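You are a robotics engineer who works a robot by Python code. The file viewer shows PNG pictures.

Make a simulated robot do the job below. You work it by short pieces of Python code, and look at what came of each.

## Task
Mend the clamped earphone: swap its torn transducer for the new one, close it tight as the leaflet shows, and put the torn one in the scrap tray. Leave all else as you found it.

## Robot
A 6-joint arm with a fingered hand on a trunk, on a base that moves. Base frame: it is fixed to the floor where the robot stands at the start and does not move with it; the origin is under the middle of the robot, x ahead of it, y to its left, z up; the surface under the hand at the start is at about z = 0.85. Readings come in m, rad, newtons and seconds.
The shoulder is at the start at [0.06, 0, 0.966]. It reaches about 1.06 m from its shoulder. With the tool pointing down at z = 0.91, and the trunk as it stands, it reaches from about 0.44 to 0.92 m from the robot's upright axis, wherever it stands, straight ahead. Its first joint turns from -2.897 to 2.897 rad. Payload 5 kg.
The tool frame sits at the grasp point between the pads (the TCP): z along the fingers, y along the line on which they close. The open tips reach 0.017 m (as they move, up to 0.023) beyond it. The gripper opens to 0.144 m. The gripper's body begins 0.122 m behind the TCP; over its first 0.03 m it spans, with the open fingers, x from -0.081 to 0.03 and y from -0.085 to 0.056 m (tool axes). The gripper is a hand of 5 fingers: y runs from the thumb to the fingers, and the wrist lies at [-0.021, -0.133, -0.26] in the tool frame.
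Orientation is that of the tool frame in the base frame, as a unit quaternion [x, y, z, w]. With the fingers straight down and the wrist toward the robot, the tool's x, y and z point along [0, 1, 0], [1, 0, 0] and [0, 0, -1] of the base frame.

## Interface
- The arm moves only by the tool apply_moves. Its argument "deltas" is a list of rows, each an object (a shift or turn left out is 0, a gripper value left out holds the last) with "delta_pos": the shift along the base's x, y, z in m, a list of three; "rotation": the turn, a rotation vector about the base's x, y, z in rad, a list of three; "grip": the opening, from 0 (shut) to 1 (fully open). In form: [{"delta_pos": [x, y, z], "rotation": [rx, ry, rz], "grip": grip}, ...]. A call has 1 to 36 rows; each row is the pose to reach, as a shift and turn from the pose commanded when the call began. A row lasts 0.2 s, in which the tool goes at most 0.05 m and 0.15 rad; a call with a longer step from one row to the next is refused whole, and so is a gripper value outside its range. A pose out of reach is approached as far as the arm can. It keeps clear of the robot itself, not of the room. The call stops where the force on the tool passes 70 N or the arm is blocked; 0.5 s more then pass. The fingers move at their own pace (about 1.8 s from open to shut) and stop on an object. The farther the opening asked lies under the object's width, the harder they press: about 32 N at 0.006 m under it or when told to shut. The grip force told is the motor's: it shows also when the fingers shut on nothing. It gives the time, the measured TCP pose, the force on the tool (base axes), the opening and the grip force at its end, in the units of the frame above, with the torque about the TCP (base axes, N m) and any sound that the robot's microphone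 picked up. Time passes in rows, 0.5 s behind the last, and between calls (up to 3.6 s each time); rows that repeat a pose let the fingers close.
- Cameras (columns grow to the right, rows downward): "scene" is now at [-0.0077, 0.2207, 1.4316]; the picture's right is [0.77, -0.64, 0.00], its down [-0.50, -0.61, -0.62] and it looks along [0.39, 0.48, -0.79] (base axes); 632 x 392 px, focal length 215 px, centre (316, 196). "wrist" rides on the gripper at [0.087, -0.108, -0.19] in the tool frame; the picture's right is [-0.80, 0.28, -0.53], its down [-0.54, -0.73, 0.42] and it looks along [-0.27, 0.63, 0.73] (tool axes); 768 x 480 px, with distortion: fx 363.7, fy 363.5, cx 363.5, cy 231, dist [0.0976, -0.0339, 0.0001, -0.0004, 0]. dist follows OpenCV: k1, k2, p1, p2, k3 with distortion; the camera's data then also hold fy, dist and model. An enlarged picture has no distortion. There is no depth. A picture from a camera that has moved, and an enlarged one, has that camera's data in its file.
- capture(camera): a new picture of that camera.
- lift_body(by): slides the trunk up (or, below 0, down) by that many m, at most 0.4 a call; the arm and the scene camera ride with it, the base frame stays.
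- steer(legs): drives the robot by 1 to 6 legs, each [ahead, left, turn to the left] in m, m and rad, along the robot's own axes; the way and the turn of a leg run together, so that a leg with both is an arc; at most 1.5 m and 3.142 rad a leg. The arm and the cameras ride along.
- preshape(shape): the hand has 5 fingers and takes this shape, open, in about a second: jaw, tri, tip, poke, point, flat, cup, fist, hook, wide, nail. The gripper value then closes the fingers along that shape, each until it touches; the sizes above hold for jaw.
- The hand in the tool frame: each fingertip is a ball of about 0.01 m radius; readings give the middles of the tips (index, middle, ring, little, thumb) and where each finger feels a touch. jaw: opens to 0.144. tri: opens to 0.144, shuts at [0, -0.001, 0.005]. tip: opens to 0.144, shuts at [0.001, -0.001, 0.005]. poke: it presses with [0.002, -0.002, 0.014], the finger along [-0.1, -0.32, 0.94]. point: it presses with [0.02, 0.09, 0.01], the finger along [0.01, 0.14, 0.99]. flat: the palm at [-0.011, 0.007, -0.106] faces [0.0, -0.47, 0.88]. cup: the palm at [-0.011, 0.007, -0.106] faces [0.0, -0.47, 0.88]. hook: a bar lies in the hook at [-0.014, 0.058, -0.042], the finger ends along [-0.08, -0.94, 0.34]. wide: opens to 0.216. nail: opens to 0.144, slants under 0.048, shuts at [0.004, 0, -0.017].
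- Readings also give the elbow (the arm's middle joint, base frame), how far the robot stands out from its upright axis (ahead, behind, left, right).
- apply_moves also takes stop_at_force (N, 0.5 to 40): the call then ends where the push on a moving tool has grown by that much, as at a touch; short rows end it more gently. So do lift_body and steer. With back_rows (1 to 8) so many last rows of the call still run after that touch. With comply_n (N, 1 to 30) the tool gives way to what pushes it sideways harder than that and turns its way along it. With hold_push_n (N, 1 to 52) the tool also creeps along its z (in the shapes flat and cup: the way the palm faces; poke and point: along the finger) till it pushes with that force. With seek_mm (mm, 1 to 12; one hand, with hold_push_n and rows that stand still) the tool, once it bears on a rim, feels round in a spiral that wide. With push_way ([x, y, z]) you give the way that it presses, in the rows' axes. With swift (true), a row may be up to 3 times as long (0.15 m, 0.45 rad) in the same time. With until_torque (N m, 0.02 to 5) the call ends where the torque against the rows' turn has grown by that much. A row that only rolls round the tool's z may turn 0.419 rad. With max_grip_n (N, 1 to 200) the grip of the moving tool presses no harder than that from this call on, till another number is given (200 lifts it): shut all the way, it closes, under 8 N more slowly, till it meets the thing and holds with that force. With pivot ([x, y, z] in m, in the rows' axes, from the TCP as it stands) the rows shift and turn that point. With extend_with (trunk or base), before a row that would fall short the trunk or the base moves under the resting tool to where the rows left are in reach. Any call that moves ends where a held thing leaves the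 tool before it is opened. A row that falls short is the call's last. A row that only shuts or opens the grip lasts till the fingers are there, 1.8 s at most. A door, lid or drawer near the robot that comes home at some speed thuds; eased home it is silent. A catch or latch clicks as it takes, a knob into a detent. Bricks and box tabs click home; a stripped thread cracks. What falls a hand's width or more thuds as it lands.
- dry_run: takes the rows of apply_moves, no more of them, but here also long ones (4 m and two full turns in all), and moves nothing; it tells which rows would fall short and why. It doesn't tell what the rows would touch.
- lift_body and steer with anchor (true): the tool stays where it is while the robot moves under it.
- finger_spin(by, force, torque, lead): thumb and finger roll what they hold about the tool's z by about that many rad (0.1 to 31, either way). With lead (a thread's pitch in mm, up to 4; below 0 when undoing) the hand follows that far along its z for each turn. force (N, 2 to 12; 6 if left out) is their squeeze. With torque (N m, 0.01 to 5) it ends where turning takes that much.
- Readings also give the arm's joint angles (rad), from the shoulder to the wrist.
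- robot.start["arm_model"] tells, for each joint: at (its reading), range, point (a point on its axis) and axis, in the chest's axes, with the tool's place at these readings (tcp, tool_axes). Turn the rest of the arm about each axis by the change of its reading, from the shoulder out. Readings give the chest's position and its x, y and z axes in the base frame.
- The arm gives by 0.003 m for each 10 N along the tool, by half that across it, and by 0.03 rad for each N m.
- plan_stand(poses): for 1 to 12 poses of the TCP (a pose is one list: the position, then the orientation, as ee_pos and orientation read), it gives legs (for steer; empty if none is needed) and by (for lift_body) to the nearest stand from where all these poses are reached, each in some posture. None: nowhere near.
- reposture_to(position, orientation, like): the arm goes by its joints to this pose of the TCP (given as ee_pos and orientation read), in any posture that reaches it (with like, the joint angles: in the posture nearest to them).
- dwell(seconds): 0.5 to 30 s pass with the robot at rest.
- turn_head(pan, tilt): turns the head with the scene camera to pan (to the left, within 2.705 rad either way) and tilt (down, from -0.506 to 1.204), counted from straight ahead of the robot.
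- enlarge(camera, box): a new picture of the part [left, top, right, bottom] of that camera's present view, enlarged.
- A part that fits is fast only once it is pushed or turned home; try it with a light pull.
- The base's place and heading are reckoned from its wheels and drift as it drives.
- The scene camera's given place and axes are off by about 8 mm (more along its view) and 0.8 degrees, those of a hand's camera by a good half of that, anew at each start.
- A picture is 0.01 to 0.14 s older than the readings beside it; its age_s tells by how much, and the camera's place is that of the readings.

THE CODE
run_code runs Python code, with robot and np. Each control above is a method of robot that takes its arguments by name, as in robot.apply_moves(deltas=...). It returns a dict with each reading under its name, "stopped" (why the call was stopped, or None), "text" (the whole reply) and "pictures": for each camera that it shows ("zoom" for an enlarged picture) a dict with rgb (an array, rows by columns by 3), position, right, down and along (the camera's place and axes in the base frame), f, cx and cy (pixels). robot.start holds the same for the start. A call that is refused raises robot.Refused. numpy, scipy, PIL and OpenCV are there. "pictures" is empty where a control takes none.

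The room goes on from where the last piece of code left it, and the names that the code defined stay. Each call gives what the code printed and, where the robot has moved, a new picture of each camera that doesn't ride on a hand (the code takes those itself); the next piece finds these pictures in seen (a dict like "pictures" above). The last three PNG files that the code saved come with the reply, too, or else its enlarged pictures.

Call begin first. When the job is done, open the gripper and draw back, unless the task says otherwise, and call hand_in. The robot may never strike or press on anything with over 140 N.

Request:
begin()

```text
The code runs in /workdir/runs/start0.
t: 0.0
ee_pos: [0.4111, 0.3484, 1.0889]
orientation: [0.707, 0.707, -0.001, 0.0]
wrist_force: [-0.4, 0.1, 0.2]
torque: [0.0, 0.01, 0.01]
opening: 0.1435
grasp_force: 0.1
shape: jaw
fingertips: [[0.0081, 0.0809, 0.005], [-0.0164, 0.082, 0.0051], [-0.0383, 0.0834, 0.0001], [-0.0608, 0.0814, -0.026], [0.0001, -0.0828, 0.0028]]
joint angles: [-0.981, -0.164, 0.0, 1.759, -0.974, 1.431, 0.682]
elbow: [0.0498, -0.0175, 1.3222]
trunk travel left (down, up): [-0.375, 0.215]
robot x, y, heading: [-0.0022, 0.0018, 0.001]
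stands out: [0.519, 0.319, 0.453, 0.319]
chest position: [-0.0007, 0.0016, 0.9667]
chest axes: [[1.0, 0.0, -0.0002], [0.0, 1.0, -0.0011], [0.0002, 0.0011, 1.0]]
head pan, tilt: [0.883, 0.902]
at 0 s; pictures: scene
```

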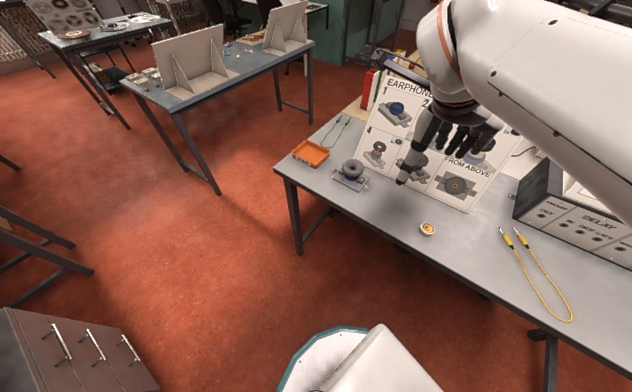

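```python
from PIL import Image
import cv2, json
print(robot.start.keys())
print(robot.start['arm_model'])
def sv(p,name,scale=1):
    im=Image.fromarray(p['rgb'])
    if scale!=1: im=im.resize((int(im.width*scale),int(im.height*scale)),Image.LANCZOS)
    im.save(name)
r=robot.enlarge(camera='scene',box=[350,60,530,220]); sv(r['pictures']['zoom'],'a.png')
r=robot.enlarge(camera='scene',box=[285,130,385,200]); sv(r['pictures']['zoom'],'b.png')
r=robot.capture(camera='wrist'); sv(r['pictures']['wrist'],'c.png')
print({k:v for k,v in r['pictures']['wrist'].items() if k!='rgb'})
```

```text
dict_keys(['stopped', 'text', 't', 'ee_pos', 'orientation', 'wrist_force', 'torque', 'opening', 'grasp_force', 'shape', 'fingertips', 'joint angles', 'elbow', 'trunk travel left (down, up)', 'robot x, y, heading', 'stands out', 'chest position', 'chest axes', 'head pan, tilt', 'pictures', 'arm_model'])
{'at': [-0.9814, -0.16441, 0.0, 1.75894, -0.97459, 1.43169, 0.68295], 'range': [[-2.86234, 2.86234], [-1.46608, 2.05949], [0.0, 0.0], [0.03491, 2.56563], [-2.86234, 2.86234], [-2.86234, 2.86234], [-3.00197, 3.00197]], 'point': [[0.0598, -0.0009, -0.1714], [0.0598, -0.0011, 0.0003], [0.0501, -0.0157, 0.1049], [0.049, -0.0175, 0.3556], [0.1225, 0.0923, 0.3917], [0.2775, 0.3242, 0.3854], [0.3197, 0.3243, 0.3295]], 'axis': [[0.0002, 0.0011, -1.0], [-0.8313, 0.5559, 0.0005], [0.0, 0.0, 0.0], [-0.8313, 0.5559, 0.0005], [0.5557, 0.8311, -0.0228], [-0.1355, 0.6726, -0.7275], [0.6022, 0.0015, -0.7983]], 'slides': [False, False, False, False, False, False, False], 'tcp': [0.411, 0.3459, 0.1253], 'tool_axes': [[-0.0007, 1.0, 0.0013], [1.0, 0.0007, 0.0005], [0.0005, 0.0013, -1.0]]}
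{'position': array([0.3034, 0.435 , 1.2806]), 'right': array([ 0.2853, -0.7951,  0.5352]), 'down': array([-0.7252, -0.5441, -0.4219]), 'along': array([ 0.6266, -0.2678, -0.7319]), 'f': 363.7, 'cx': 363.5, 'cy': 231.0, 'fy': 363.5, 'dist': array([ 0.0976, -0.0339,  0.0001, -0.0004,  0.    ]), 'model': 'radial', 'age_s': 0.052}
at 0 s; pictures: a.png, b.png, c.png
```

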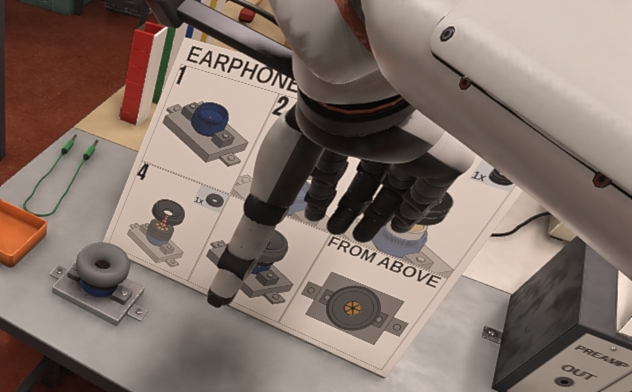

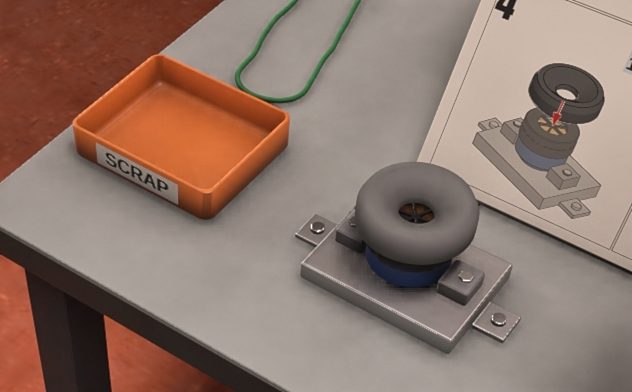

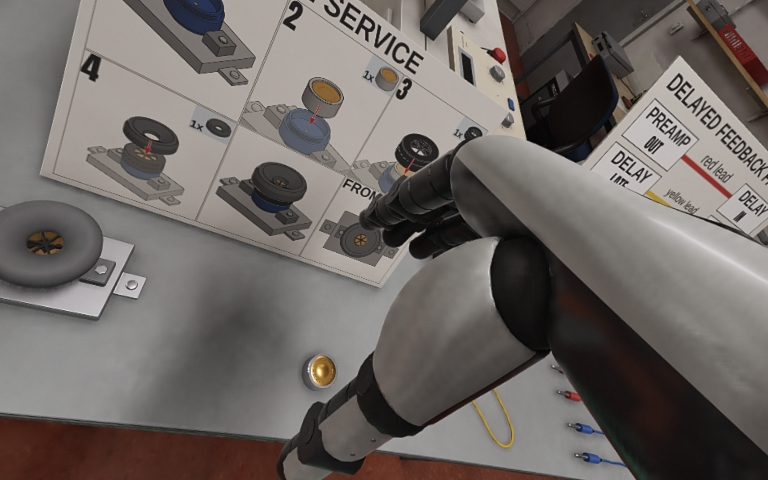

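```python
r=robot.enlarge(camera='wrist',box=[230,0,510,200]); sv(r['pictures']['zoom'],'a.png')
r=robot.enlarge(camera='wrist',box=[40,40,360,270]); sv(r['pictures']['zoom'],'b.png')
r=robot.enlarge(camera='wrist',box=[0,180,180,330]); sv(r['pictures']['zoom'],'c.png')
print({k:v for k,v in r['pictures']['zoom'].items() if k!='rgb'})
print({k:v for k,v in robot.start['pictures']['scene'].items() if k!='rgb'})
```

```text
{'position': array([0.3034, 0.435 , 1.2806]), 'right': array([ 0.2853, -0.7951,  0.5352]), 'down': array([-0.7252, -0.5441, -0.4219]), 'along': array([ 0.6266, -0.2678, -0.7319]), 'f': 1193.8, 'cx': 1239.1, 'cy': 163.5, 'age_s': 0.052}
{'position': array([-0.0077,  0.2207,  1.4316]), 'right': array([ 7.724e-01, -6.352e-01,  6.000e-04]), 'down': array([-0.4985, -0.6067, -0.6192]), 'along': array([ 0.3936,  0.4779, -0.7853]), 'f': 215.0, 'cx': 316.0, 'cy': 196.0, 'age_s': 0.03}
at 0 s; pictures: a.png, b.png, c.png
```

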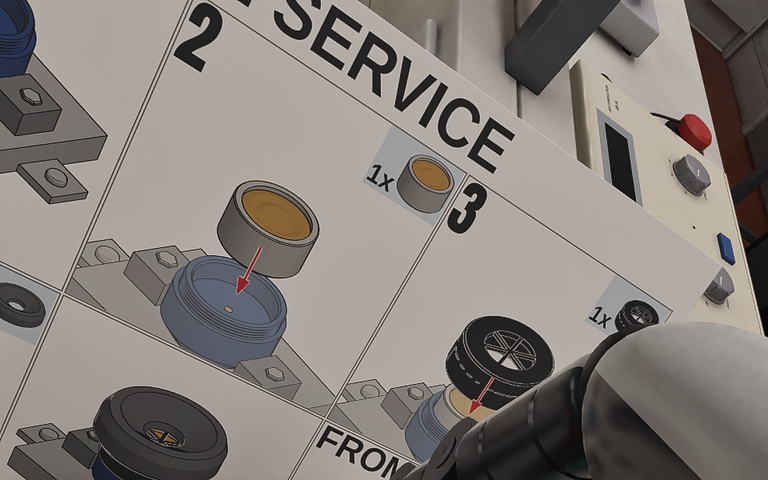

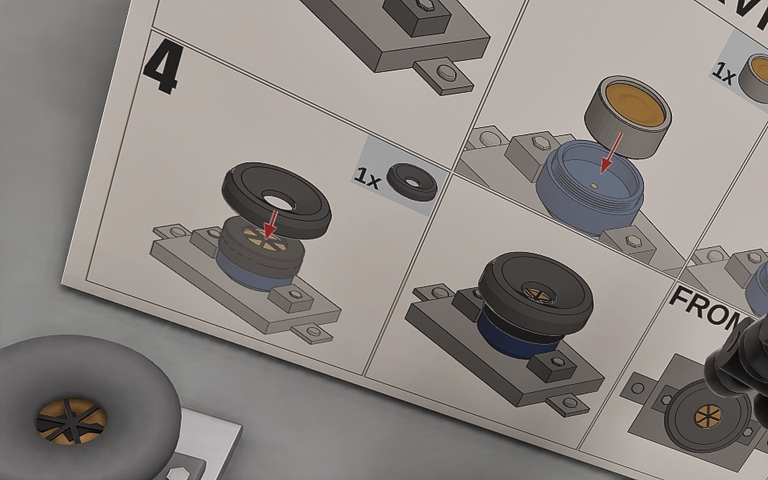

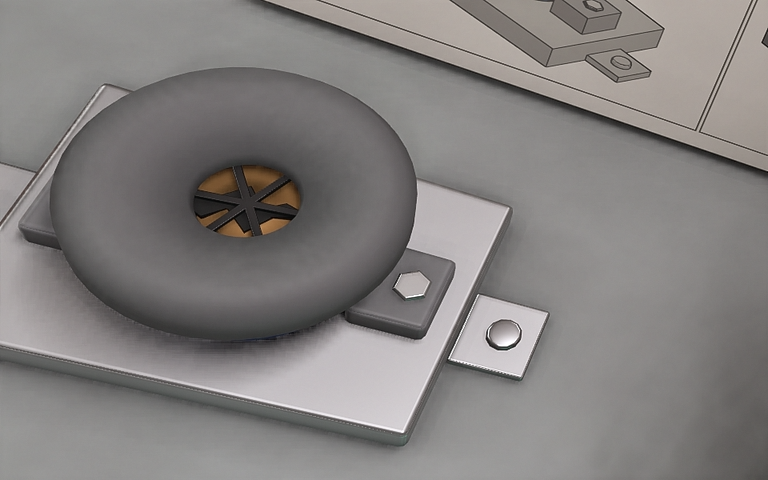

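```python
from scipy.spatial.transform import Rotation as Rot
np.set_printoptions(precision=4,suppress=True)
def ray(p,u,v):
    f=p['f']; fy=p.get('fy',f)
    if 'dist' in p and p['dist'] is not None:
        K=np.array([[f,0,p['cx']],[0,fy,p['cy']],[0,0,1.]])
        x,y=cv2.undistortPoints(np.array([[[u,v]]],float),K,np.array(p['dist'],float))[0,0]
    else: x,y=(u-p['cx'])/f,(v-p['cy'])/fy
    d=np.array(p['along'])+x*np.array(p['right'])+y*np.array(p['down'])
    return np.array(p['position']),d/np.linalg.norm(d)
def onz(p,u,v,z):
    o,d=ray(p,u,v); return o+d*(z-o[2])/d[2]
def tri(*rs):
    A=np.zeros((3,3));b=np.zeros(3)
    for o,d in rs:
        M=np.eye(3)-np.outer(d,d);A+=M;b+=M@o
    x=np.linalg.solve(A,b)
    return x,[round(float(np.linalg.norm(np.cross(x-o,d))),4) for o,d in rs]
def proj(p,X):
    X=np.atleast_2d(X)-np.array(p['position'])
    c=np.stack([X@p['right'],X@p['down'],X@p['along']],1)
    f=p['f']; fy=p.get('fy',f)
    K=np.array([[f,0,p['cx']],[0,fy,p['cy']],[0,0,1.]])
    d=np.array(p['dist'],float) if p.get('dist') is not None else np.zeros(5)
    return cv2.projectPoints(c,np.zeros(3),np.zeros(3),K,d)[0][:,0]
S0=robot.start['pictures']['scene']
W0=robot.capture(camera='wrist')['pictures']['wrist']
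zs=robot.enlarge(camera='scene',box=[285,130,385,200])['pictures']['zoom']
zw=robot.enlarge(camera='wrist',box=[0,180,180,330])['pictures']['zoom']
print('grille',tri(ray(zs,417,212),ray(zw,247,203)))
print('screw R',tri(ray(zs,499,319),ray(zw,504,333)))
print('hex R',tri(ray(zs,465,276),ray(zw,412,285)))
print('plate corner',tri(ray(zs,451,339),ray(zw,405,433)))
print('plate corner2',tri(ray(zs,511,264),ray(zw,511,208)))
print('new',tri(ray(S0,427.5,228),ray(W0,321,372)))
for uv in [(75,122),(160,56),(288,113),(210,192)]: print(onz(zs,*uv,0.875))
zs2=robot.enlarge(camera='scene',box=[400,210,460,248])['pictures']['zoom']; sv(zs2,'a.png')
zw2=robot.enlarge(camera='wrist',box=[270,340,370,402])['pictures']['zoom']; sv(zw2,'b.png')
sv(S0,'c.png',2)
```

```text
grille (array([0.4125, 0.5425, 0.9302]), [0.0032, 0.0032])
screw R (array([0.4338, 0.4841, 0.8695]), [0.0048, 0.0048])
hex R (array([0.4255, 0.5088, 0.8935]), [0.0038, 0.0038])
plate corner (array([0.3938, 0.4871, 0.8781]), [0.0038, 0.0038])
plate corner2 (array([0.4644, 0.5045, 0.8811]), [0.0046, 0.0046])
new (array([0.4459, 0.2629, 0.8693]), [0.008, 0.008])
[0.3389 0.7906 0.875 ]
[0.4308 0.8113 0.875 ]
[0.461  0.7028 0.875 ]
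[0.3672 0.6756 0.875 ]
at 0 s; pictures: a.png, b.png, c.png
```

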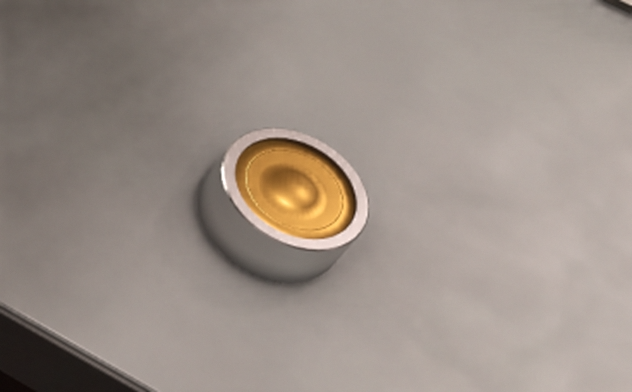

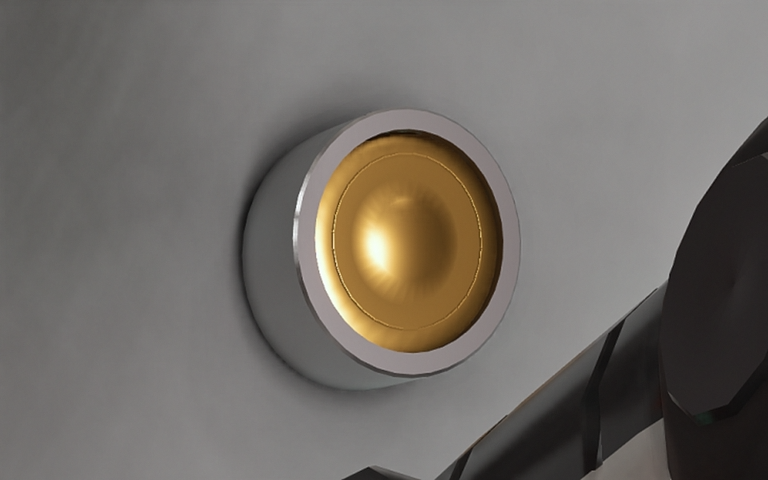

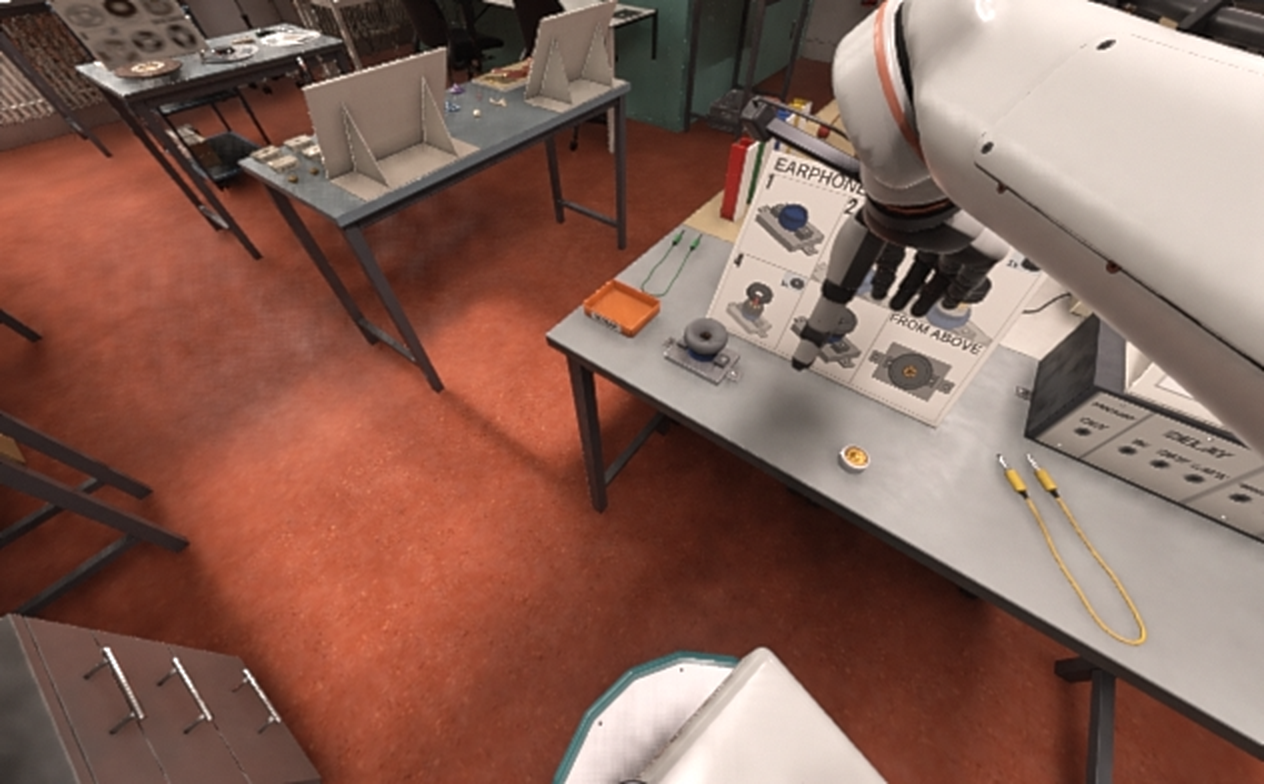

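```python
print('leaf BL',onz(W0,40,176,0.85),onz(S0,353,165,0.85))
print('leaf BR',onz(W0,380,289,0.85),onz(S0,468,213,0.85))
print('leaf TR',tri(ray(W0,509,112),ray(S0,524,136)))
print('edge',onz(W0,10,415,0.85),onz(W0,270,438,0.85),onz(S0,274,167,0.85),onz(S0,600,360,0.85))
R0=Rot.from_matrix(np.array([[0,1,0],[1,0,0],[0,0,-1.]]).T)
def Ryaw(a): return Rot.from_rotvec([0,0,np.radians(a)])*R0
last=robot.start
cmdp=np.array(last['ee_pos']); cmdR=Rot.from_quat(last['orientation'])
def mkrows(p,R,step=0.03,astep=0.1,grip=None,p0=None,Rs=None,n=None):
    p0=cmdp if p0 is None else p0; Rs=cmdR if Rs is None else Rs
    d=np.array(p)-p0; rv=(R*Rs.inv()).as_rotvec()
    if n is None: n=int(max(1,np.ceil(np.linalg.norm(d)/step),np.ceil(np.linalg.norm(rv)/astep)))
    rows=[]
    for i in range(1,n+1):
        row={'delta_pos':(d*i/n).tolist(),'rotation':(rv*i/n).tolist()}
        if grip is not None: row['grip']=grip
        rows.append(row)
    return rows
for yaw in [-90,-60,-30,0,30,60,90,120,150]:
    rows=mkrows([0.415,0.545,0.92],Ryaw(yaw),n=12)
    r=robot.dry_run(deltas=rows); print(yaw,r['text'])
```

```text
leaf BL [0.4913 0.6195 0.85  ] [0.4924 0.6018 0.85  ]
leaf BR [0.5947 0.2181 0.85  ] [0.6202 0.2073 0.85  ]
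leaf TR (array([0.7528, 0.2424, 1.0849]), [0.0154, 0.0154])
edge [0.3102 0.4952 0.85  ] [0.3643 0.2899 0.85  ] [0.2491 0.7873 0.85  ] [ 0.4706 -0.1606  0.85  ]
-90 would fall short: row 11, 12 (row 11: joint 5 at its end (1 is at the shoulder); short by 0.016 m and 0.105 rad; the last pose is in reach with the trunk moved by 0.15 m; with extend_with the robot looks for a place from which the rows are in reach)
fingertips at the last pose, as now bent (base frame): [[0.424, 0.463, 0.917], [0.399, 0.462, 0.916], [0.376, 0.461, 0.922], [0.354, 0.464, 0.948], [0.415, 0.627, 0.919]]
-60 every row is in reach
fingertips at the last pose, as now bent (base frame): [[0.463, 0.478, 0.917], [0.442, 0.465, 0.916], [0.423, 0.452, 0.922], [0.402, 0.444, 0.948], [0.374, 0.616, 0.919]]
-30 every row is in reach
fingertips at the last pose, as now bent (base frame): [[0.49, 0.511, 0.917], [0.478, 0.489, 0.916], [0.468, 0.469, 0.922], [0.454, 0.451, 0.948], [0.343, 0.585, 0.919]]
0 every row is in reach
fingertips at the last pose, as now bent (base frame): [[0.496, 0.553, 0.917], [0.497, 0.528, 0.916], [0.498, 0.505, 0.922], [0.495, 0.483, 0.948], [0.332, 0.544, 0.919]]
30 every row is in reach
fingertips at the last pose, as now bent (base frame): [[0.481, 0.592, 0.917], [0.494, 0.571, 0.916], [0.506, 0.552, 0.922], [0.515, 0.531, 0.948], [0.343, 0.502, 0.919]]
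60 every row is in reach
fingertips at the last pose, as now bent (base frame): [[0.448, 0.618, 0.917], [0.47, 0.607, 0.916], [0.49, 0.596, 0.922], [0.508, 0.583, 0.948], [0.374, 0.472, 0.919]]
90 every row is in reach
fingertips at the last pose, as now bent (base frame): [[0.406, 0.625, 0.917], [0.431, 0.626, 0.916], [0.454, 0.627, 0.922], [0.476, 0.624, 0.948], [0.415, 0.461, 0.919]]
120 every row is in reach
fingertips at the last pose, as now bent (base frame): [[0.367, 0.609, 0.917], [0.388, 0.623, 0.916], [0.407, 0.635, 0.922], [0.428, 0.644, 0.948], [0.457, 0.472, 0.919]]
150 every row is in reach
fingertips at the last pose, as now bent (base frame): [[0.34, 0.576, 0.917], [0.352, 0.599, 0.916], [0.363, 0.619, 0.922], [0.376, 0.637, 0.948], [0.487, 0.502, 0.919]]
at 0 s; pictures: scene
```

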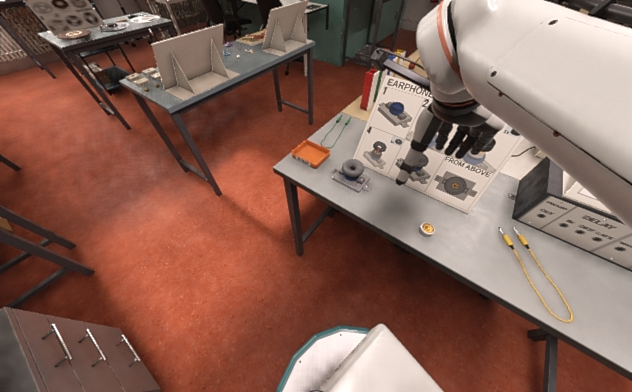

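```python
def upd(r,rows=None):
    global last,cmdp,cmdR
    last=r
    if rows is not None and not r['stopped']:
        cmdp=cmdp+np.array(rows[-1].get('delta_pos',[0,0,0])); cmdR=Rot.from_rotvec(rows[-1].get('rotation',[0,0,0]))*cmdR
    elif rows is not None:
        cmdp=np.array(r['ee_pos']); cmdR=Rot.from_quat(r['orientation'])
def sync():
    global cmdp,cmdR
    cmdp=np.array(last['ee_pos']); cmdR=Rot.from_quat(last['orientation'])
def yawof(q):
    R=Rot.from_quat(q); y=R.apply([0,1,0]); z=R.apply([0,0,1])
    return round(float(np.degrees(np.arctan2(y[1],y[0]))),2), np.round(z[:2],4)
def st(r=None):
    r=r or last
    print('pos',r['ee_pos'],'yaw',*yawof(r['orientation']),'F',r['wrist_force'],'T',r['torque'],'open',r['opening'],'gf',r['grasp_force'],'stop',r['stopped'])
def am(rows,**kw):
    r=robot.apply_moves(deltas=rows,**kw); upd(r,rows); return r
def go(p,R=None,step=0.03,astep=0.1,grip=None,hold=0,quiet=False,**kw):
    if R is None: R=cmdR
    if not isinstance(R,Rot): R=Ryaw(R)
    rows=mkrows(p,R,step,astep,grip)
    rows+= [rows[-1]]*hold
    assert len(rows)<=36,len(rows)
    r=am(rows,**kw)
    if not quiet: st(r)
    return r
views=[]
def snap(name=None):
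    r=robot.capture(camera='wrist'); p=r['pictures']['wrist']
    p['ee']=np.array(last['ee_pos']); p['q']=np.array(last['orientation'])
    if name: sv(p,name)
    return p
def zoomat(X,half=60,cam='wrist',name=None,base=None):
    if base is None: base=robot.capture(camera=cam)['pictures'][cam]
    u,v=proj(base,X)[0]; H,W=base['rgb'].shape[:2]
    hw=half; hh=half*H/W
    u=min(max(u,hw),W-hw); v=min(max(v,hh),H-hh)
    z=robot.enlarge(camera=cam,box=[int(round(u-hw)),int(round(v-hh)),int(round(u+hw)),int(round(v+hh))])['pictures']['zoom']
    z['ee']=np.array(last['ee_pos']); z['q']=np.array(last['orientation'])
    if name: sv(z,name)
    return z
E=np.array([0.413,0.543,0.92])
go([0.39,0.50,1.06],40,hold=2)
print(last['text'])
V1=snap('a.png'); Z1=zoomat(E,120,name='b.png',base=V1)
```

```text
pos [0.3903, 0.4987, 1.0633] yaw 39.95 [0. 0.] F [0.0, 0.2, 1.7] T [-0.01, 0.04, 0.0] open 0.1435 gf 0.0 stop None
t: 2.8
ee_pos: [0.3903, 0.4987, 1.0633]
orientation: [0.423, 0.906, 0.0, 0.0]
wrist_force: [0.0, 0.2, 1.7]
mean force: [-0.35, 0.5, 0.08]
torque: [-0.01, 0.04, 0.0]
opening: 0.1435
grasp_force: 0.0
shape: jaw
fingertips: [[0.0081, 0.0809, 0.005], [-0.0164, 0.082, 0.0051], [-0.0383, 0.0834, 0.0001], [-0.0608, 0.0814, -0.026], [0.0001, -0.0828, 0.0028]]
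joint angles: [-1.021, 0.031, 0.0, 1.62, -0.524, 1.031, 0.143]
elbow: [0.087, 0.0435, 1.3192]
joints allow a turn about the tool's z of: [1.571, -2.094]
trunk travel left (down, up): [-0.375, 0.215]
robot x, y, heading: [-0.0022, 0.0018, 0.001]
stands out: [0.506, 0.319, 0.573, 0.319]
chest position: [-0.0006, 0.0019, 0.9667]
chest axes: [[1.0, 0.0, -0.0003], [0.0, 1.0, -0.0015], [0.0003, 0.0015, 1.0]]
head pan, tilt: [0.883, 0.902]
at 3 s; pictures: scene, a.png, b.png
```

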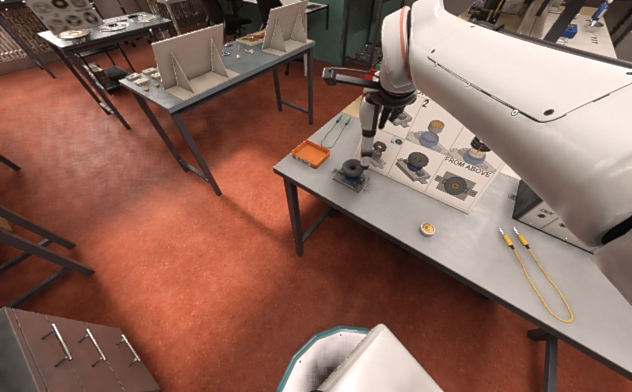

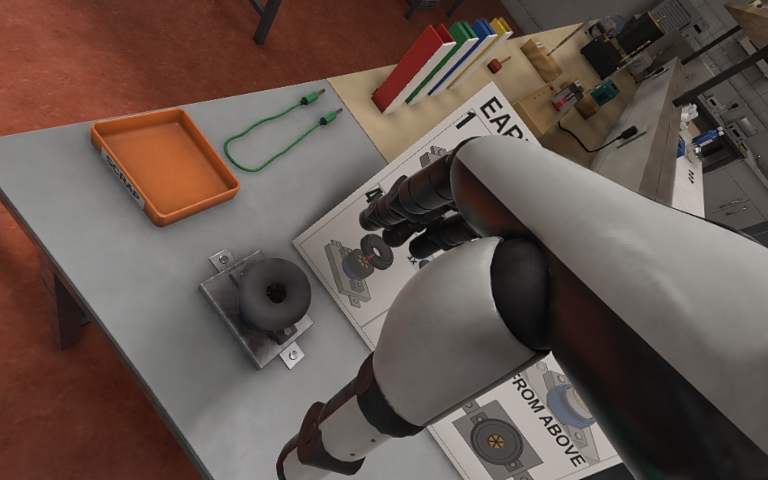

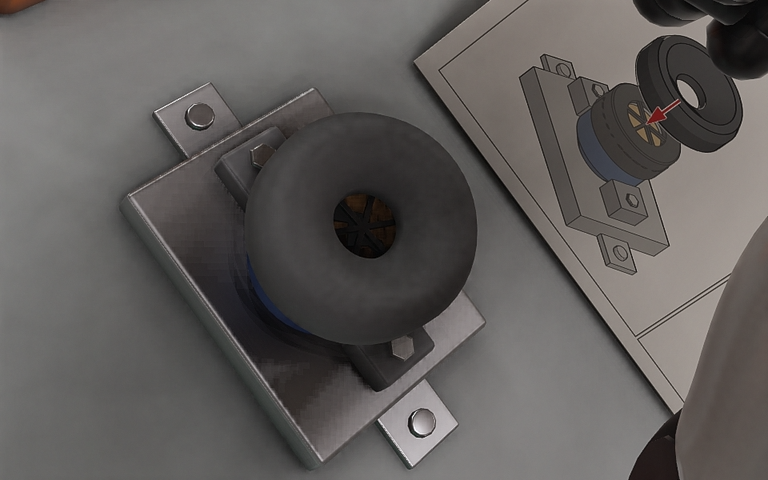

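```python
r=robot.enlarge(camera='scene',box=[400,95,520,215]); sv(r['pictures']['zoom'],'a.png')
go([0.39,0.53,1.02],90,hold=2)
V2=snap(); Z2=zoomat(E,120,name='b.png',base=V2)
go([0.39,0.53,1.02],-10,hold=2)
V3=snap(); Z3=zoomat(E,120,name='c.png',base=V3)
```

```text
pos [0.3895, 0.5296, 1.0207] yaw 90.11 [-0.002 -0.   ] F [-0.3, 0.4, -0.5] T [-0.02, 0.0, -0.02] open 0.1435 gf 0.0 stop None
pos [0.391, 0.5287, 1.0224] yaw -10.14 [ 0.0028 -0.0002] F [0.3, -0.2, 0.3] T [-0.01, -0.01, 0.01] open 0.1435 gf 0.1 stop None
at 9 s; pictures: scene, a.png, b.png, c.png
```

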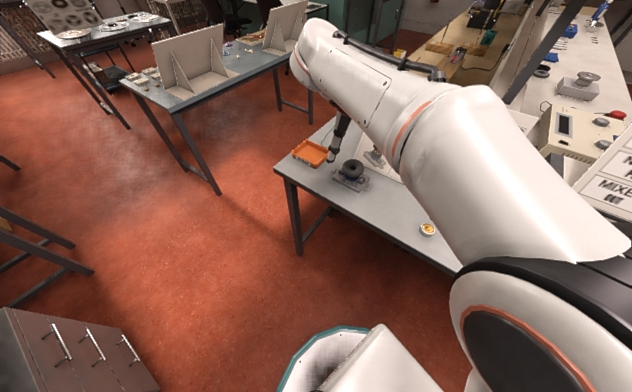

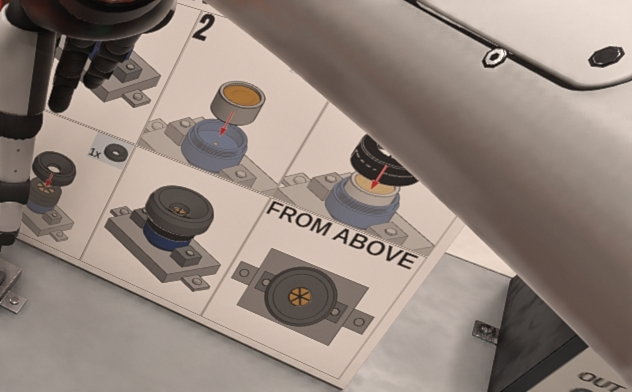

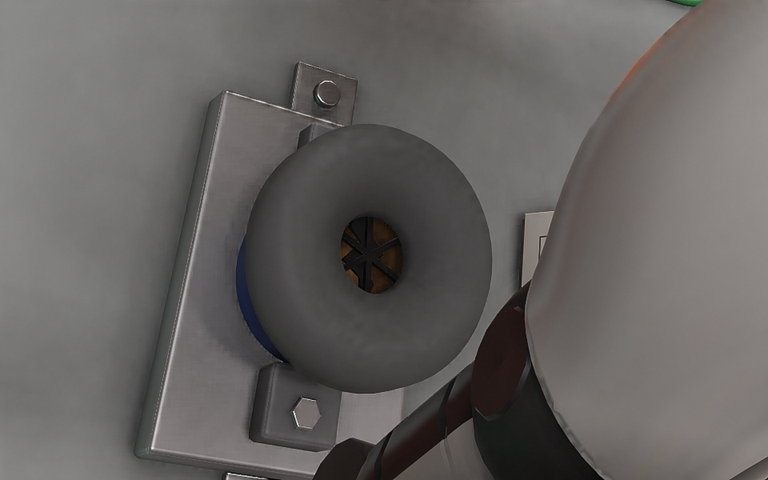

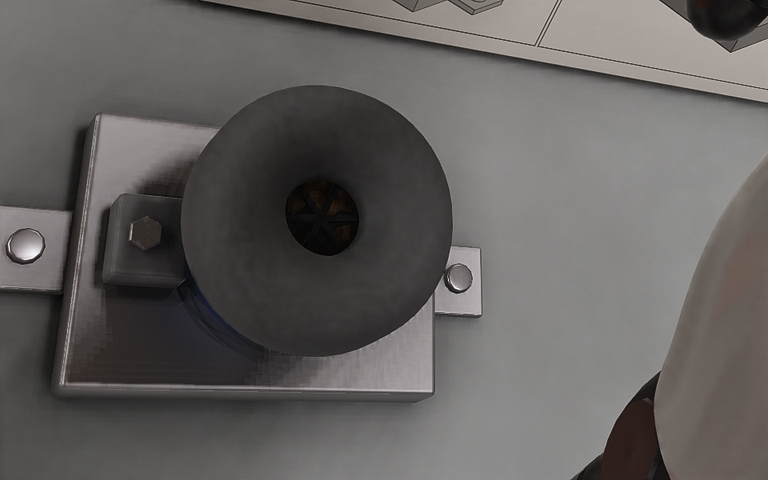

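```python
go([0.40,0.46,0.99],-45,hold=2)
V4=snap(); Z4=zoomat(E,120,name='a.png',base=V4)
go([0.42,0.53,1.04],50,hold=0)
go([0.43,0.53,1.04],125,hold=2)
V5=snap(); Z5=zoomat(E,120,name='b.png',base=V5)
go([0.36,0.45,1.04],45,hold=0)
go([0.37,0.42,0.92],30,hold=2)
V6=snap(); Z6=zoomat(E-[0,0,0.02],120,name='c.png',base=V6)
```

```text
pos [0.3998, 0.4576, 0.9923] yaw -44.82 [ 0.0008 -0.0018] F [0.1, -0.4, 0.2] T [-0.03, 0.01, 0.01] open 0.1435 gf 0.0 stop None
pos [0.4208, 0.5291, 1.042] yaw 50.27 [-0.0019  0.0007] F [0.0, -1.4, 0.0] T [0.02, -0.04, -0.02] open 0.1435 gf 0.1 stop None
pos [0.4315, 0.528, 1.0418] yaw 125.28 [-0.0012  0.0038] F [-1.0, -0.5, 1.3] T [0.0, -0.05, -0.02] open 0.1435 gf 0.0 stop None
pos [0.36, 0.4483, 1.0422] yaw 44.97 [0.0031 0.0074] F [-0.3, 0.5, -0.3] T [0.02, -0.01, -0.02] open 0.1435 gf 0.0 stop None
pos [0.37, 0.4171, 0.9215] yaw 30.25 [-0.0017  0.001 ] F [-0.4, 0.4, -0.2] T [0.0, -0.01, -0.02] open 0.1436 gf 0.0 stop None
at 23 s; pictures: scene, a.png, b.png, c.png
```

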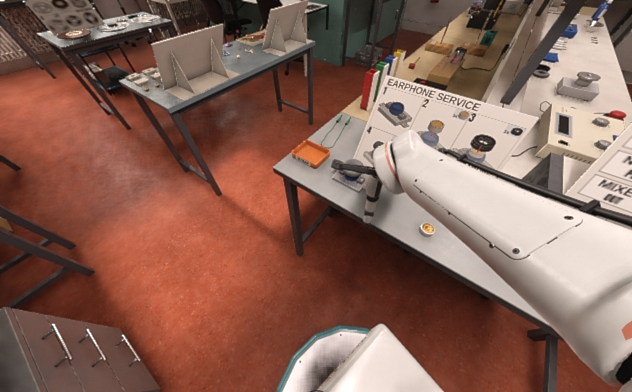

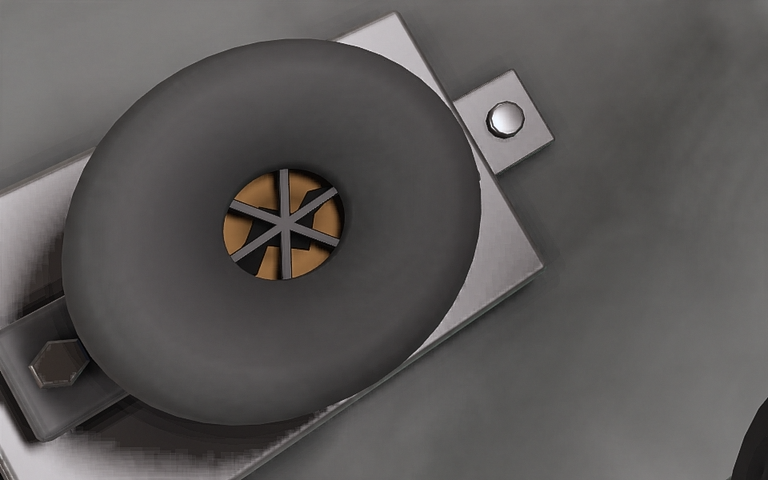

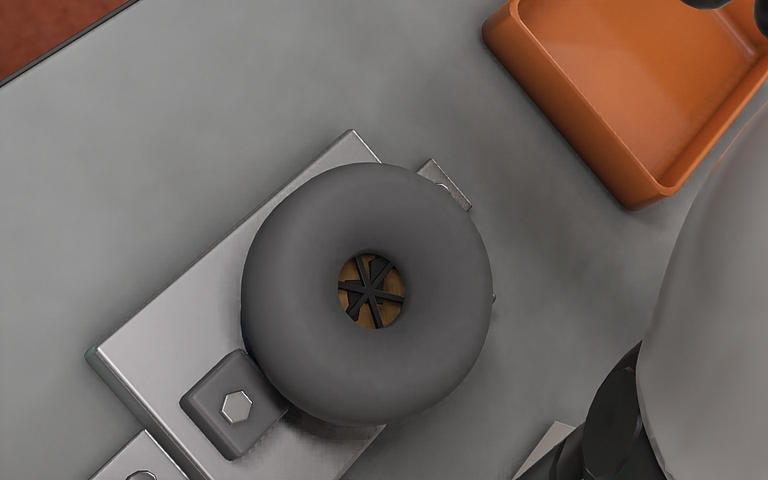

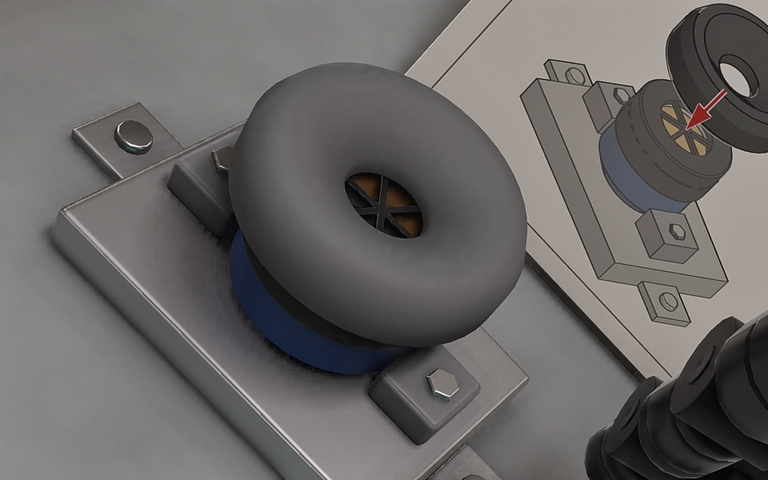

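```python
from scipy.optimize import least_squares
obs=[(zw,dict(g=(247,203),sR=(504,333),hR=(412,285),FR=(405,433),BR=(511,208),BL=(105,85))),
(Z1,dict(g=(364,226),sR=(422,422),sL=(200,116),hR=(402,347),hL=(262,155),FL=(129,196),FR=(319,461),BL=(316,89),BR=(485,321))),
(Z2,dict(g=(368,256),sL=(327,93),hR=(306,412),FL=(225,92),FR=(153,457))),
(Z3,dict(g=(322,217),sL=(25,245),sR=(459,277),hL=(145,233),BL=(99,114),FL=(62,386),FR=(434,392))),
(Z4,dict(g=(285,223),sR=(506,119),hL=(58,363),BR=(395,13),FR=(542,266))),
(Z5,dict(g=(369,291),hR=(236,406),FL=(352,130),FR=(96,349))),
(Z6,dict(g=(384,210),sL=(134,134),hR=(443,383),FL=(63,210),BR=(527,379)))]
def corr(p,x):
    M=np.array([p['right'],p['down'],p['along']]).T
    U,_,Vt=np.linalg.svd(M); M=U@Vt
    q=dict(p); q['position']=np.array(p['position'])+M@x[:3]
    M2=M@Rot.from_rotvec(x[3:6]).as_matrix()
    q['right'],q['down'],q['along']=M2.T
    return q
def bundle(obs,prior=True):
    names=sorted({k for _,o in obs for k in o})
    X0=[tri(*[ray(p,*o[n]) for p,o in obs if n in o])[0] for n in names]
    def res(x):
        out=[]
        for p,o in obs:
            q=corr(p,x)
            for n,uv in o.items():
                i=names.index(n); X=x[6+3*i:9+3*i]
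                d=np.linalg.norm(X-q['position'])
                out+=list((proj(q,X)[0]-uv)/p['f']*d/0.0004)
        out+=list(x[:3]/0.004)+list(x[3:6]/0.008)
        return np.array(out)
    s=least_squares(res,np.concatenate([np.zeros(6),np.ravel(X0)]),x_scale=0.001)
    cov=np.linalg.inv(s.jac.T@s.jac); sd=np.sqrt(np.diag(cov))
    print('rms mm',np.sqrt(np.mean(s.fun[:-6]**2))*0.4,'x',s.x[:6],'sd',sd[:6])
    P={n:s.x[6+3*i:9+3*i] for i,n in enumerate(names)}
    for i,n in enumerate(names): print(n,P[n],sd[6+3*i:9+3*i])
    return s.x[:6],P
HE,P=bundle(obs)
print((P['hL']+P['hR'])/2,(P['sL']+P['sR'])/2,(P['FL']+P['FR']+P['BL']+P['BR'])/4)
```

```text
rms mm 0.645541460070498 x [ 0.0008 -0.0051  0.0028 -0.0137  0.0108 -0.0014] sd [0.0022 0.0018 0.0029 0.0019 0.0013 0.0008]
BL [0.4488 0.6111 0.8573] [0.0004 0.0003 0.0041]
BR [0.4757 0.5071 0.8555] [0.0004 0.0002 0.0041]
FL [0.3746 0.5924 0.8553] [0.0002 0.0002 0.004 ]
FR [0.4008 0.4881 0.8552] [0.0002 0.0001 0.004 ]
g [0.425  0.5495 0.8993] [0.0002 0.0002 0.004 ]
hL [0.4152 0.5887 0.8712] [0.0004 0.0002 0.0042]
hR [0.4349 0.5113 0.8698] [0.0003 0.0002 0.0041]
sL [0.4083 0.6146 0.8489] [0.0003 0.0003 0.0041]
sR [0.4408 0.485  0.8498] [0.0003 0.0002 0.0041]
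[0.4251 0.55   0.8705] [0.4246 0.5498 0.8494] [0.425  0.5496 0.8558]
at 23 s; pictures: none, as the robot has not moved
```

```python
go([0.43,0.39,0.95],30,hold=1)
def grip(g,n=1,quiet=False,**kw):
    r=am([{'grip':g}]*n,**kw)
    if not quiet: st(r)
    return r
def shape(s):
    global last
    r=robot.preshape(shape=s); last=r; return r
for s in ['tri','tip']:
    r=shape(s); print(s,r['opening'],r['fingertips'])
    for g in [0.6,0.48,0.38,0.26]:
        r=grip(g,quiet=True); print(g,r['opening'],r['fingertips'])
    snap('a.png' if s=='tri' else 'b.png')
r=grip(0.1); print(r['fingertips'])
```

```text
pos [0.4291, 0.3883, 0.9531] yaw 30.25 [-0.0062  0.0013] F [-0.5, -0.1, -0.3] T [-0.01, 0.0, -0.04] open 0.1436 gf 0.0 stop None
tri 0.142 [[0.0124, 0.0807, 0.0047], [-0.0122, 0.0822, 0.006], [-0.0363, -0.0108, -0.0729], [-0.0512, -0.0129, -0.0825], [0.0001, -0.0828, 0.0028]]
0.6 0.0867 [[0.0117, 0.053, 0.0058], [-0.0124, 0.0521, 0.0058], [-0.0355, -0.0102, -0.0795], [-0.0525, -0.0117, -0.0876], [0.0, -0.0539, 0.005]]
0.48 0.0663 [[0.012, 0.0445, 0.0059], [-0.0127, 0.044, 0.0061], [-0.0353, -0.0104, -0.0789], [-0.0525, -0.0117, -0.0876], [-0.0001, -0.0447, 0.0049]]
0.38 0.0524 [[0.0119, 0.0368, 0.0057], [-0.0138, 0.0371, 0.0056], [-0.035, -0.0115, -0.0787], [-0.0509, -0.0123, -0.0879], [0.0003, -0.0378, 0.0057]]
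0.26 0.036 [[0.0119, 0.0282, 0.0051], [-0.0135, 0.0281, 0.0057], [-0.0349, -0.0097, -0.0789], [-0.0521, -0.0123, -0.089], [-0.0002, -0.0279, 0.0041]]
tip 0.1291 [[0.0018, 0.0799, 0.0034], [-0.0129, -0.0054, -0.0613], [-0.0349, -0.0097, -0.0789], [-0.0509, -0.0108, -0.0877], [0.0011, -0.0805, 0.0022]]
0.6 0.0871 [[-0.0001, 0.0514, 0.0061], [-0.0116, -0.005, -0.0664], [-0.0352, -0.0105, -0.0772], [-0.0527, -0.012, -0.0875], [0.0007, -0.0554, 0.0045]]
0.48 0.0675 [[-0.0003, 0.0457, 0.0061], [-0.0116, -0.005, -0.0664], [-0.0357, -0.0106, -0.0799], [-0.0527, -0.012, -0.0875], [0.0014, -0.0458, 0.0061]]
0.38 0.0535 [[0.0001, 0.0372, 0.0055], [-0.0116, -0.005, -0.0664], [-0.0351, -0.0102, -0.0781], [-0.0527, -0.012, -0.0875], [-0.0003, -0.0381, 0.0044]]
0.26 0.0341 [[0.0021, 0.0181, 0.0028], [-0.0117, -0.0058, -0.0699], [-0.0346, -0.0098, -0.081], [-0.0514, -0.0117, -0.0906], [0.0014, -0.019, 0.002]]
pos [0.429, 0.3881, 0.9533] yaw 30.25 [-0.0017  0.001 ] F [-0.2, -0.2, -0.1] T [-0.02, 0.02, 0.0] open 0.0131 gf 0.1 stop None
[[0.0015, 0.0161, 0.0059], [-0.0122, -0.0053, -0.0667], [-0.0351, -0.0093, -0.0795], [-0.0522, -0.0103, -0.0877], [0.0006, -0.0191, 0.0045]]
at 38 s; pictures: scene, a.png, b.png
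```

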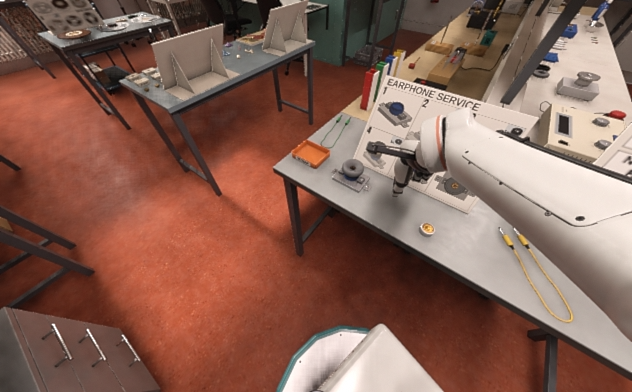

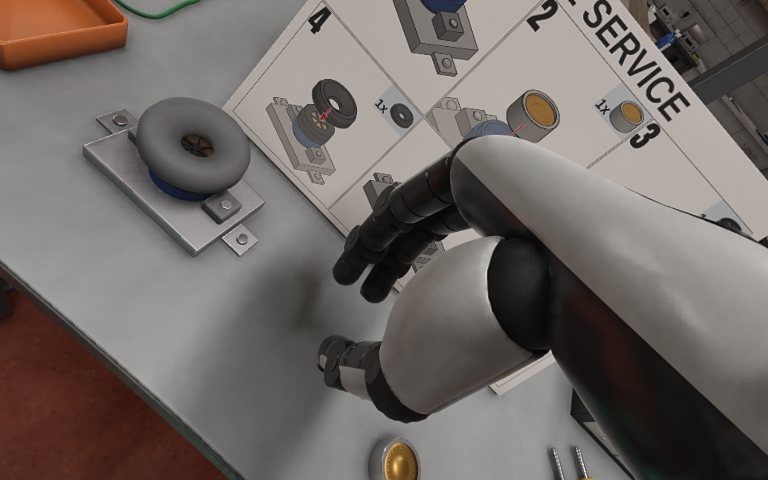

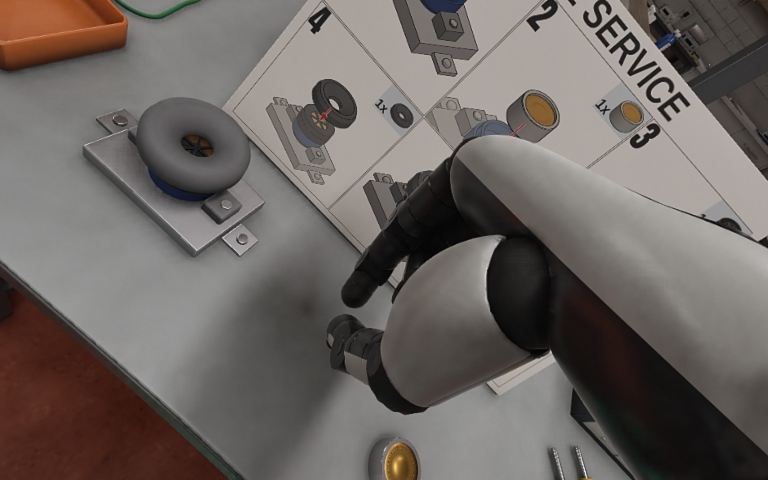

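```python
shape('tri'); grip(0.4,n=3); print(last['fingertips'])
go([0.43,0.39,0.885],30,hold=2)
r=go([0.43,0.39,0.85],30,step=0.002,stop_at_force=3)
print(r['text'])
r=robot.dwell(seconds=1); last=r; print(r['text'])
```

```text
pos [0.429, 0.3881, 0.9533] yaw 30.25 [-0.0017  0.001 ] F [-0.1, -0.3, -0.3] T [0.04, 0.03, -0.01] open 0.0578 gf 0.0 stop None
[[0.0122, 0.0382, 0.006], [-0.0126, 0.0393, 0.0047], [-0.0351, -0.0093, -0.0795], [-0.0522, -0.0103, -0.0877], [0.0003, -0.0393, 0.0043]]
pos [0.4295, 0.3883, 0.8867] yaw 30.25 [-0.0017  0.001 ] F [0.4, -0.2, -0.1] T [0.02, -0.02, 0.02] open 0.0579 gf 0.0 stop None
pos [0.4295, 0.3865, 0.8664] yaw 30.25 [-0.0017  0.001 ] F [-1.2, 0.4, 0.2] T [0.01, -0.02, -0.02] open 0.0591 gf 0.3 stop stopped in row 13: the force on the tool changed by as much as was asked; the commanded pose now lies on the row's line, as far along as the tool got
t: 45.3
ee_pos: [0.4295, 0.3865, 0.8664]
orientation: [0.498, 0.867, 0.0, -0.001]
wrist_force: [-1.2, 0.4, 0.2]
torque: [0.01, -0.02, -0.02]
opening: 0.0591
grasp_force: 0.3
shape: tri
fingertips: [[0.0122, 0.0382, 0.006], [-0.0126, 0.0393, 0.0047], [-0.0351, -0.0093, -0.0795], [-0.0522, -0.0103, -0.0877], [0.0003, -0.0393, 0.0043]]
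joint angles: [-0.85, -0.007, 0.0, 2.157, -0.607, 0.48, 0.59]
elbow: [0.0841, 0.0284, 1.3196]
joints allow a turn about the tool's z of: [3.665, 0.0]
trunk travel left (down, up): [-0.375, 0.215]
robot x, y, heading: [-0.0022, 0.0018, 0.001]
stands out: [0.52, 0.319, 0.45, 0.319]
chest position: [0.0011, 0.001, 0.9648]
chest axes: [[1.0, 0.0, -0.0003], [0.0, 1.0, -0.0012], [0.0003, 0.0012, 1.0]]
head pan, tilt: [0.883, 0.902]
stopped in row 13: the force on the tool changed by as much as was asked; the commanded pose now lies on the row's line, as far along as the tool got
t: 46.3
ee_pos: [0.4296, 0.3864, 0.8664]
orientation: [0.498, 0.867, 0.0, -0.001]
wrist_force: [0.1, -0.6, 0.3]
mean force: [-0.29, 0.06, 0.04]
torque: [0.01, 0.0, -0.02]
opening: 0.0591
grasp_force: 0.0
shape: tri
fingertips: [[0.0122, 0.0382, 0.006], [-0.0126, 0.0393, 0.0047], [-0.0351, -0.0093, -0.0795], [-0.0522, -0.0103, -0.0877], [0.0003, -0.0393, 0.0043]]
joint angles: [-0.848, -0.007, 0.0, 2.157, -0.607, 0.482, 0.59]
elbow: [0.0841, 0.0284, 1.3196]
trunk travel left (down, up): [-0.375, 0.215]
robot x, y, heading: [-0.0022, 0.0018, 0.001]
stands out: [0.52, 0.319, 0.45, 0.319]
chest position: [0.0011, 0.001, 0.9649]
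chest axes: [[1.0, 0.0, -0.0003], [0.0, 1.0, -0.0013], [0.0003, 0.0013, 1.0]]
head pan, tilt: [0.883, 0.902]
at 46 s; pictures: scene
```

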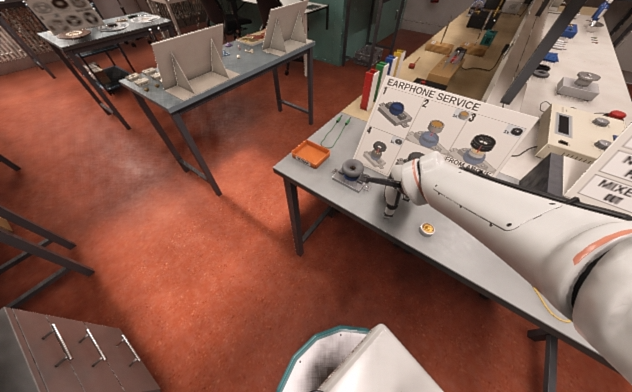

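```python
go([0.42,0.40,0.95],30,hold=0)
def Rt(yaw,tilt): return Ryaw(yaw)*Rot.from_rotvec([-np.radians(tilt),0,0])
print(Rt(30,35).apply([0,0,1]))
for p,yw,tl in [([0.42,0.44,0.92],40,35),([0.42,0.44,0.92],30,35),([0.42,0.44,0.92],40,45)]:
    rows=mkrows(p,Rt(yw,tl),n=10); print(robot.dry_run(deltas=rows)['text'])
```

```text
pos [0.42, 0.4038, 0.9491] yaw 29.74 [-0.0017  0.001 ] F [-0.2, -0.4, 0.2] T [-0.01, 0.01, 0.02] open 0.0591 gf 0.1 stop None
[ 0.4967  0.2868 -0.8192]
every row is in reach
fingertips at the last pose, as now bent (base frame): [[0.439, 0.474, 0.938], [0.456, 0.454, 0.939], [0.402, 0.381, 0.979], [0.408, 0.364, 0.986], [0.397, 0.422, 0.894]]
every row is in reach
fingertips at the last pose, as now bent (base frame): [[0.445, 0.47, 0.938], [0.457, 0.448, 0.939], [0.392, 0.385, 0.979], [0.395, 0.367, 0.986], [0.393, 0.427, 0.894]]
would fall short: row 10 (row 10: joint 3, 4 at its end (1 is at the shoulder); short by 0.004 m and 0.07 rad; the last pose is in reach with the trunk moved by -0.05 m; with extend_with the robot looks for a place from which the rows are in reach)
fingertips at the last pose, as now bent (base frame): [[0.437, 0.471, 0.943], [0.453, 0.452, 0.945], [0.395, 0.375, 0.969], [0.4, 0.357, 0.975], [0.401, 0.426, 0.889]]
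at 47 s; pictures: scene
```

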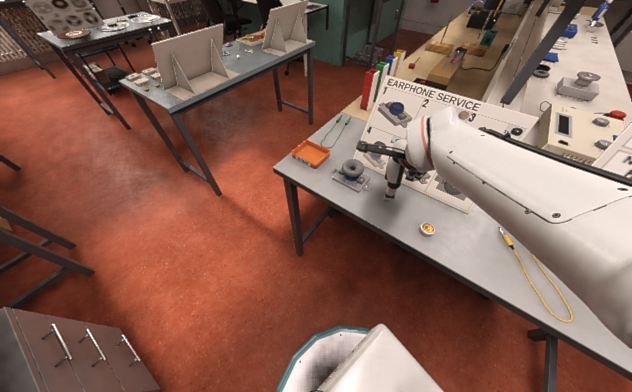

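```python
go([0.42,0.44,0.92],Rt(40,35),hold=2,astep=0.07)
V7=snap('a.png'); Z7=zoomat([0.425,0.55,0.89],100,name='b.png',base=V7)
```

```text
pos [0.42, 0.4425, 0.9206] yaw 39.61 [0.4418 0.3655] F [1.0, -0.1, 0.0] T [-0.01, -0.01, 0.06] open 0.0591 gf 0.0 stop None
at 50 s; pictures: scene, a.png, b.png
```

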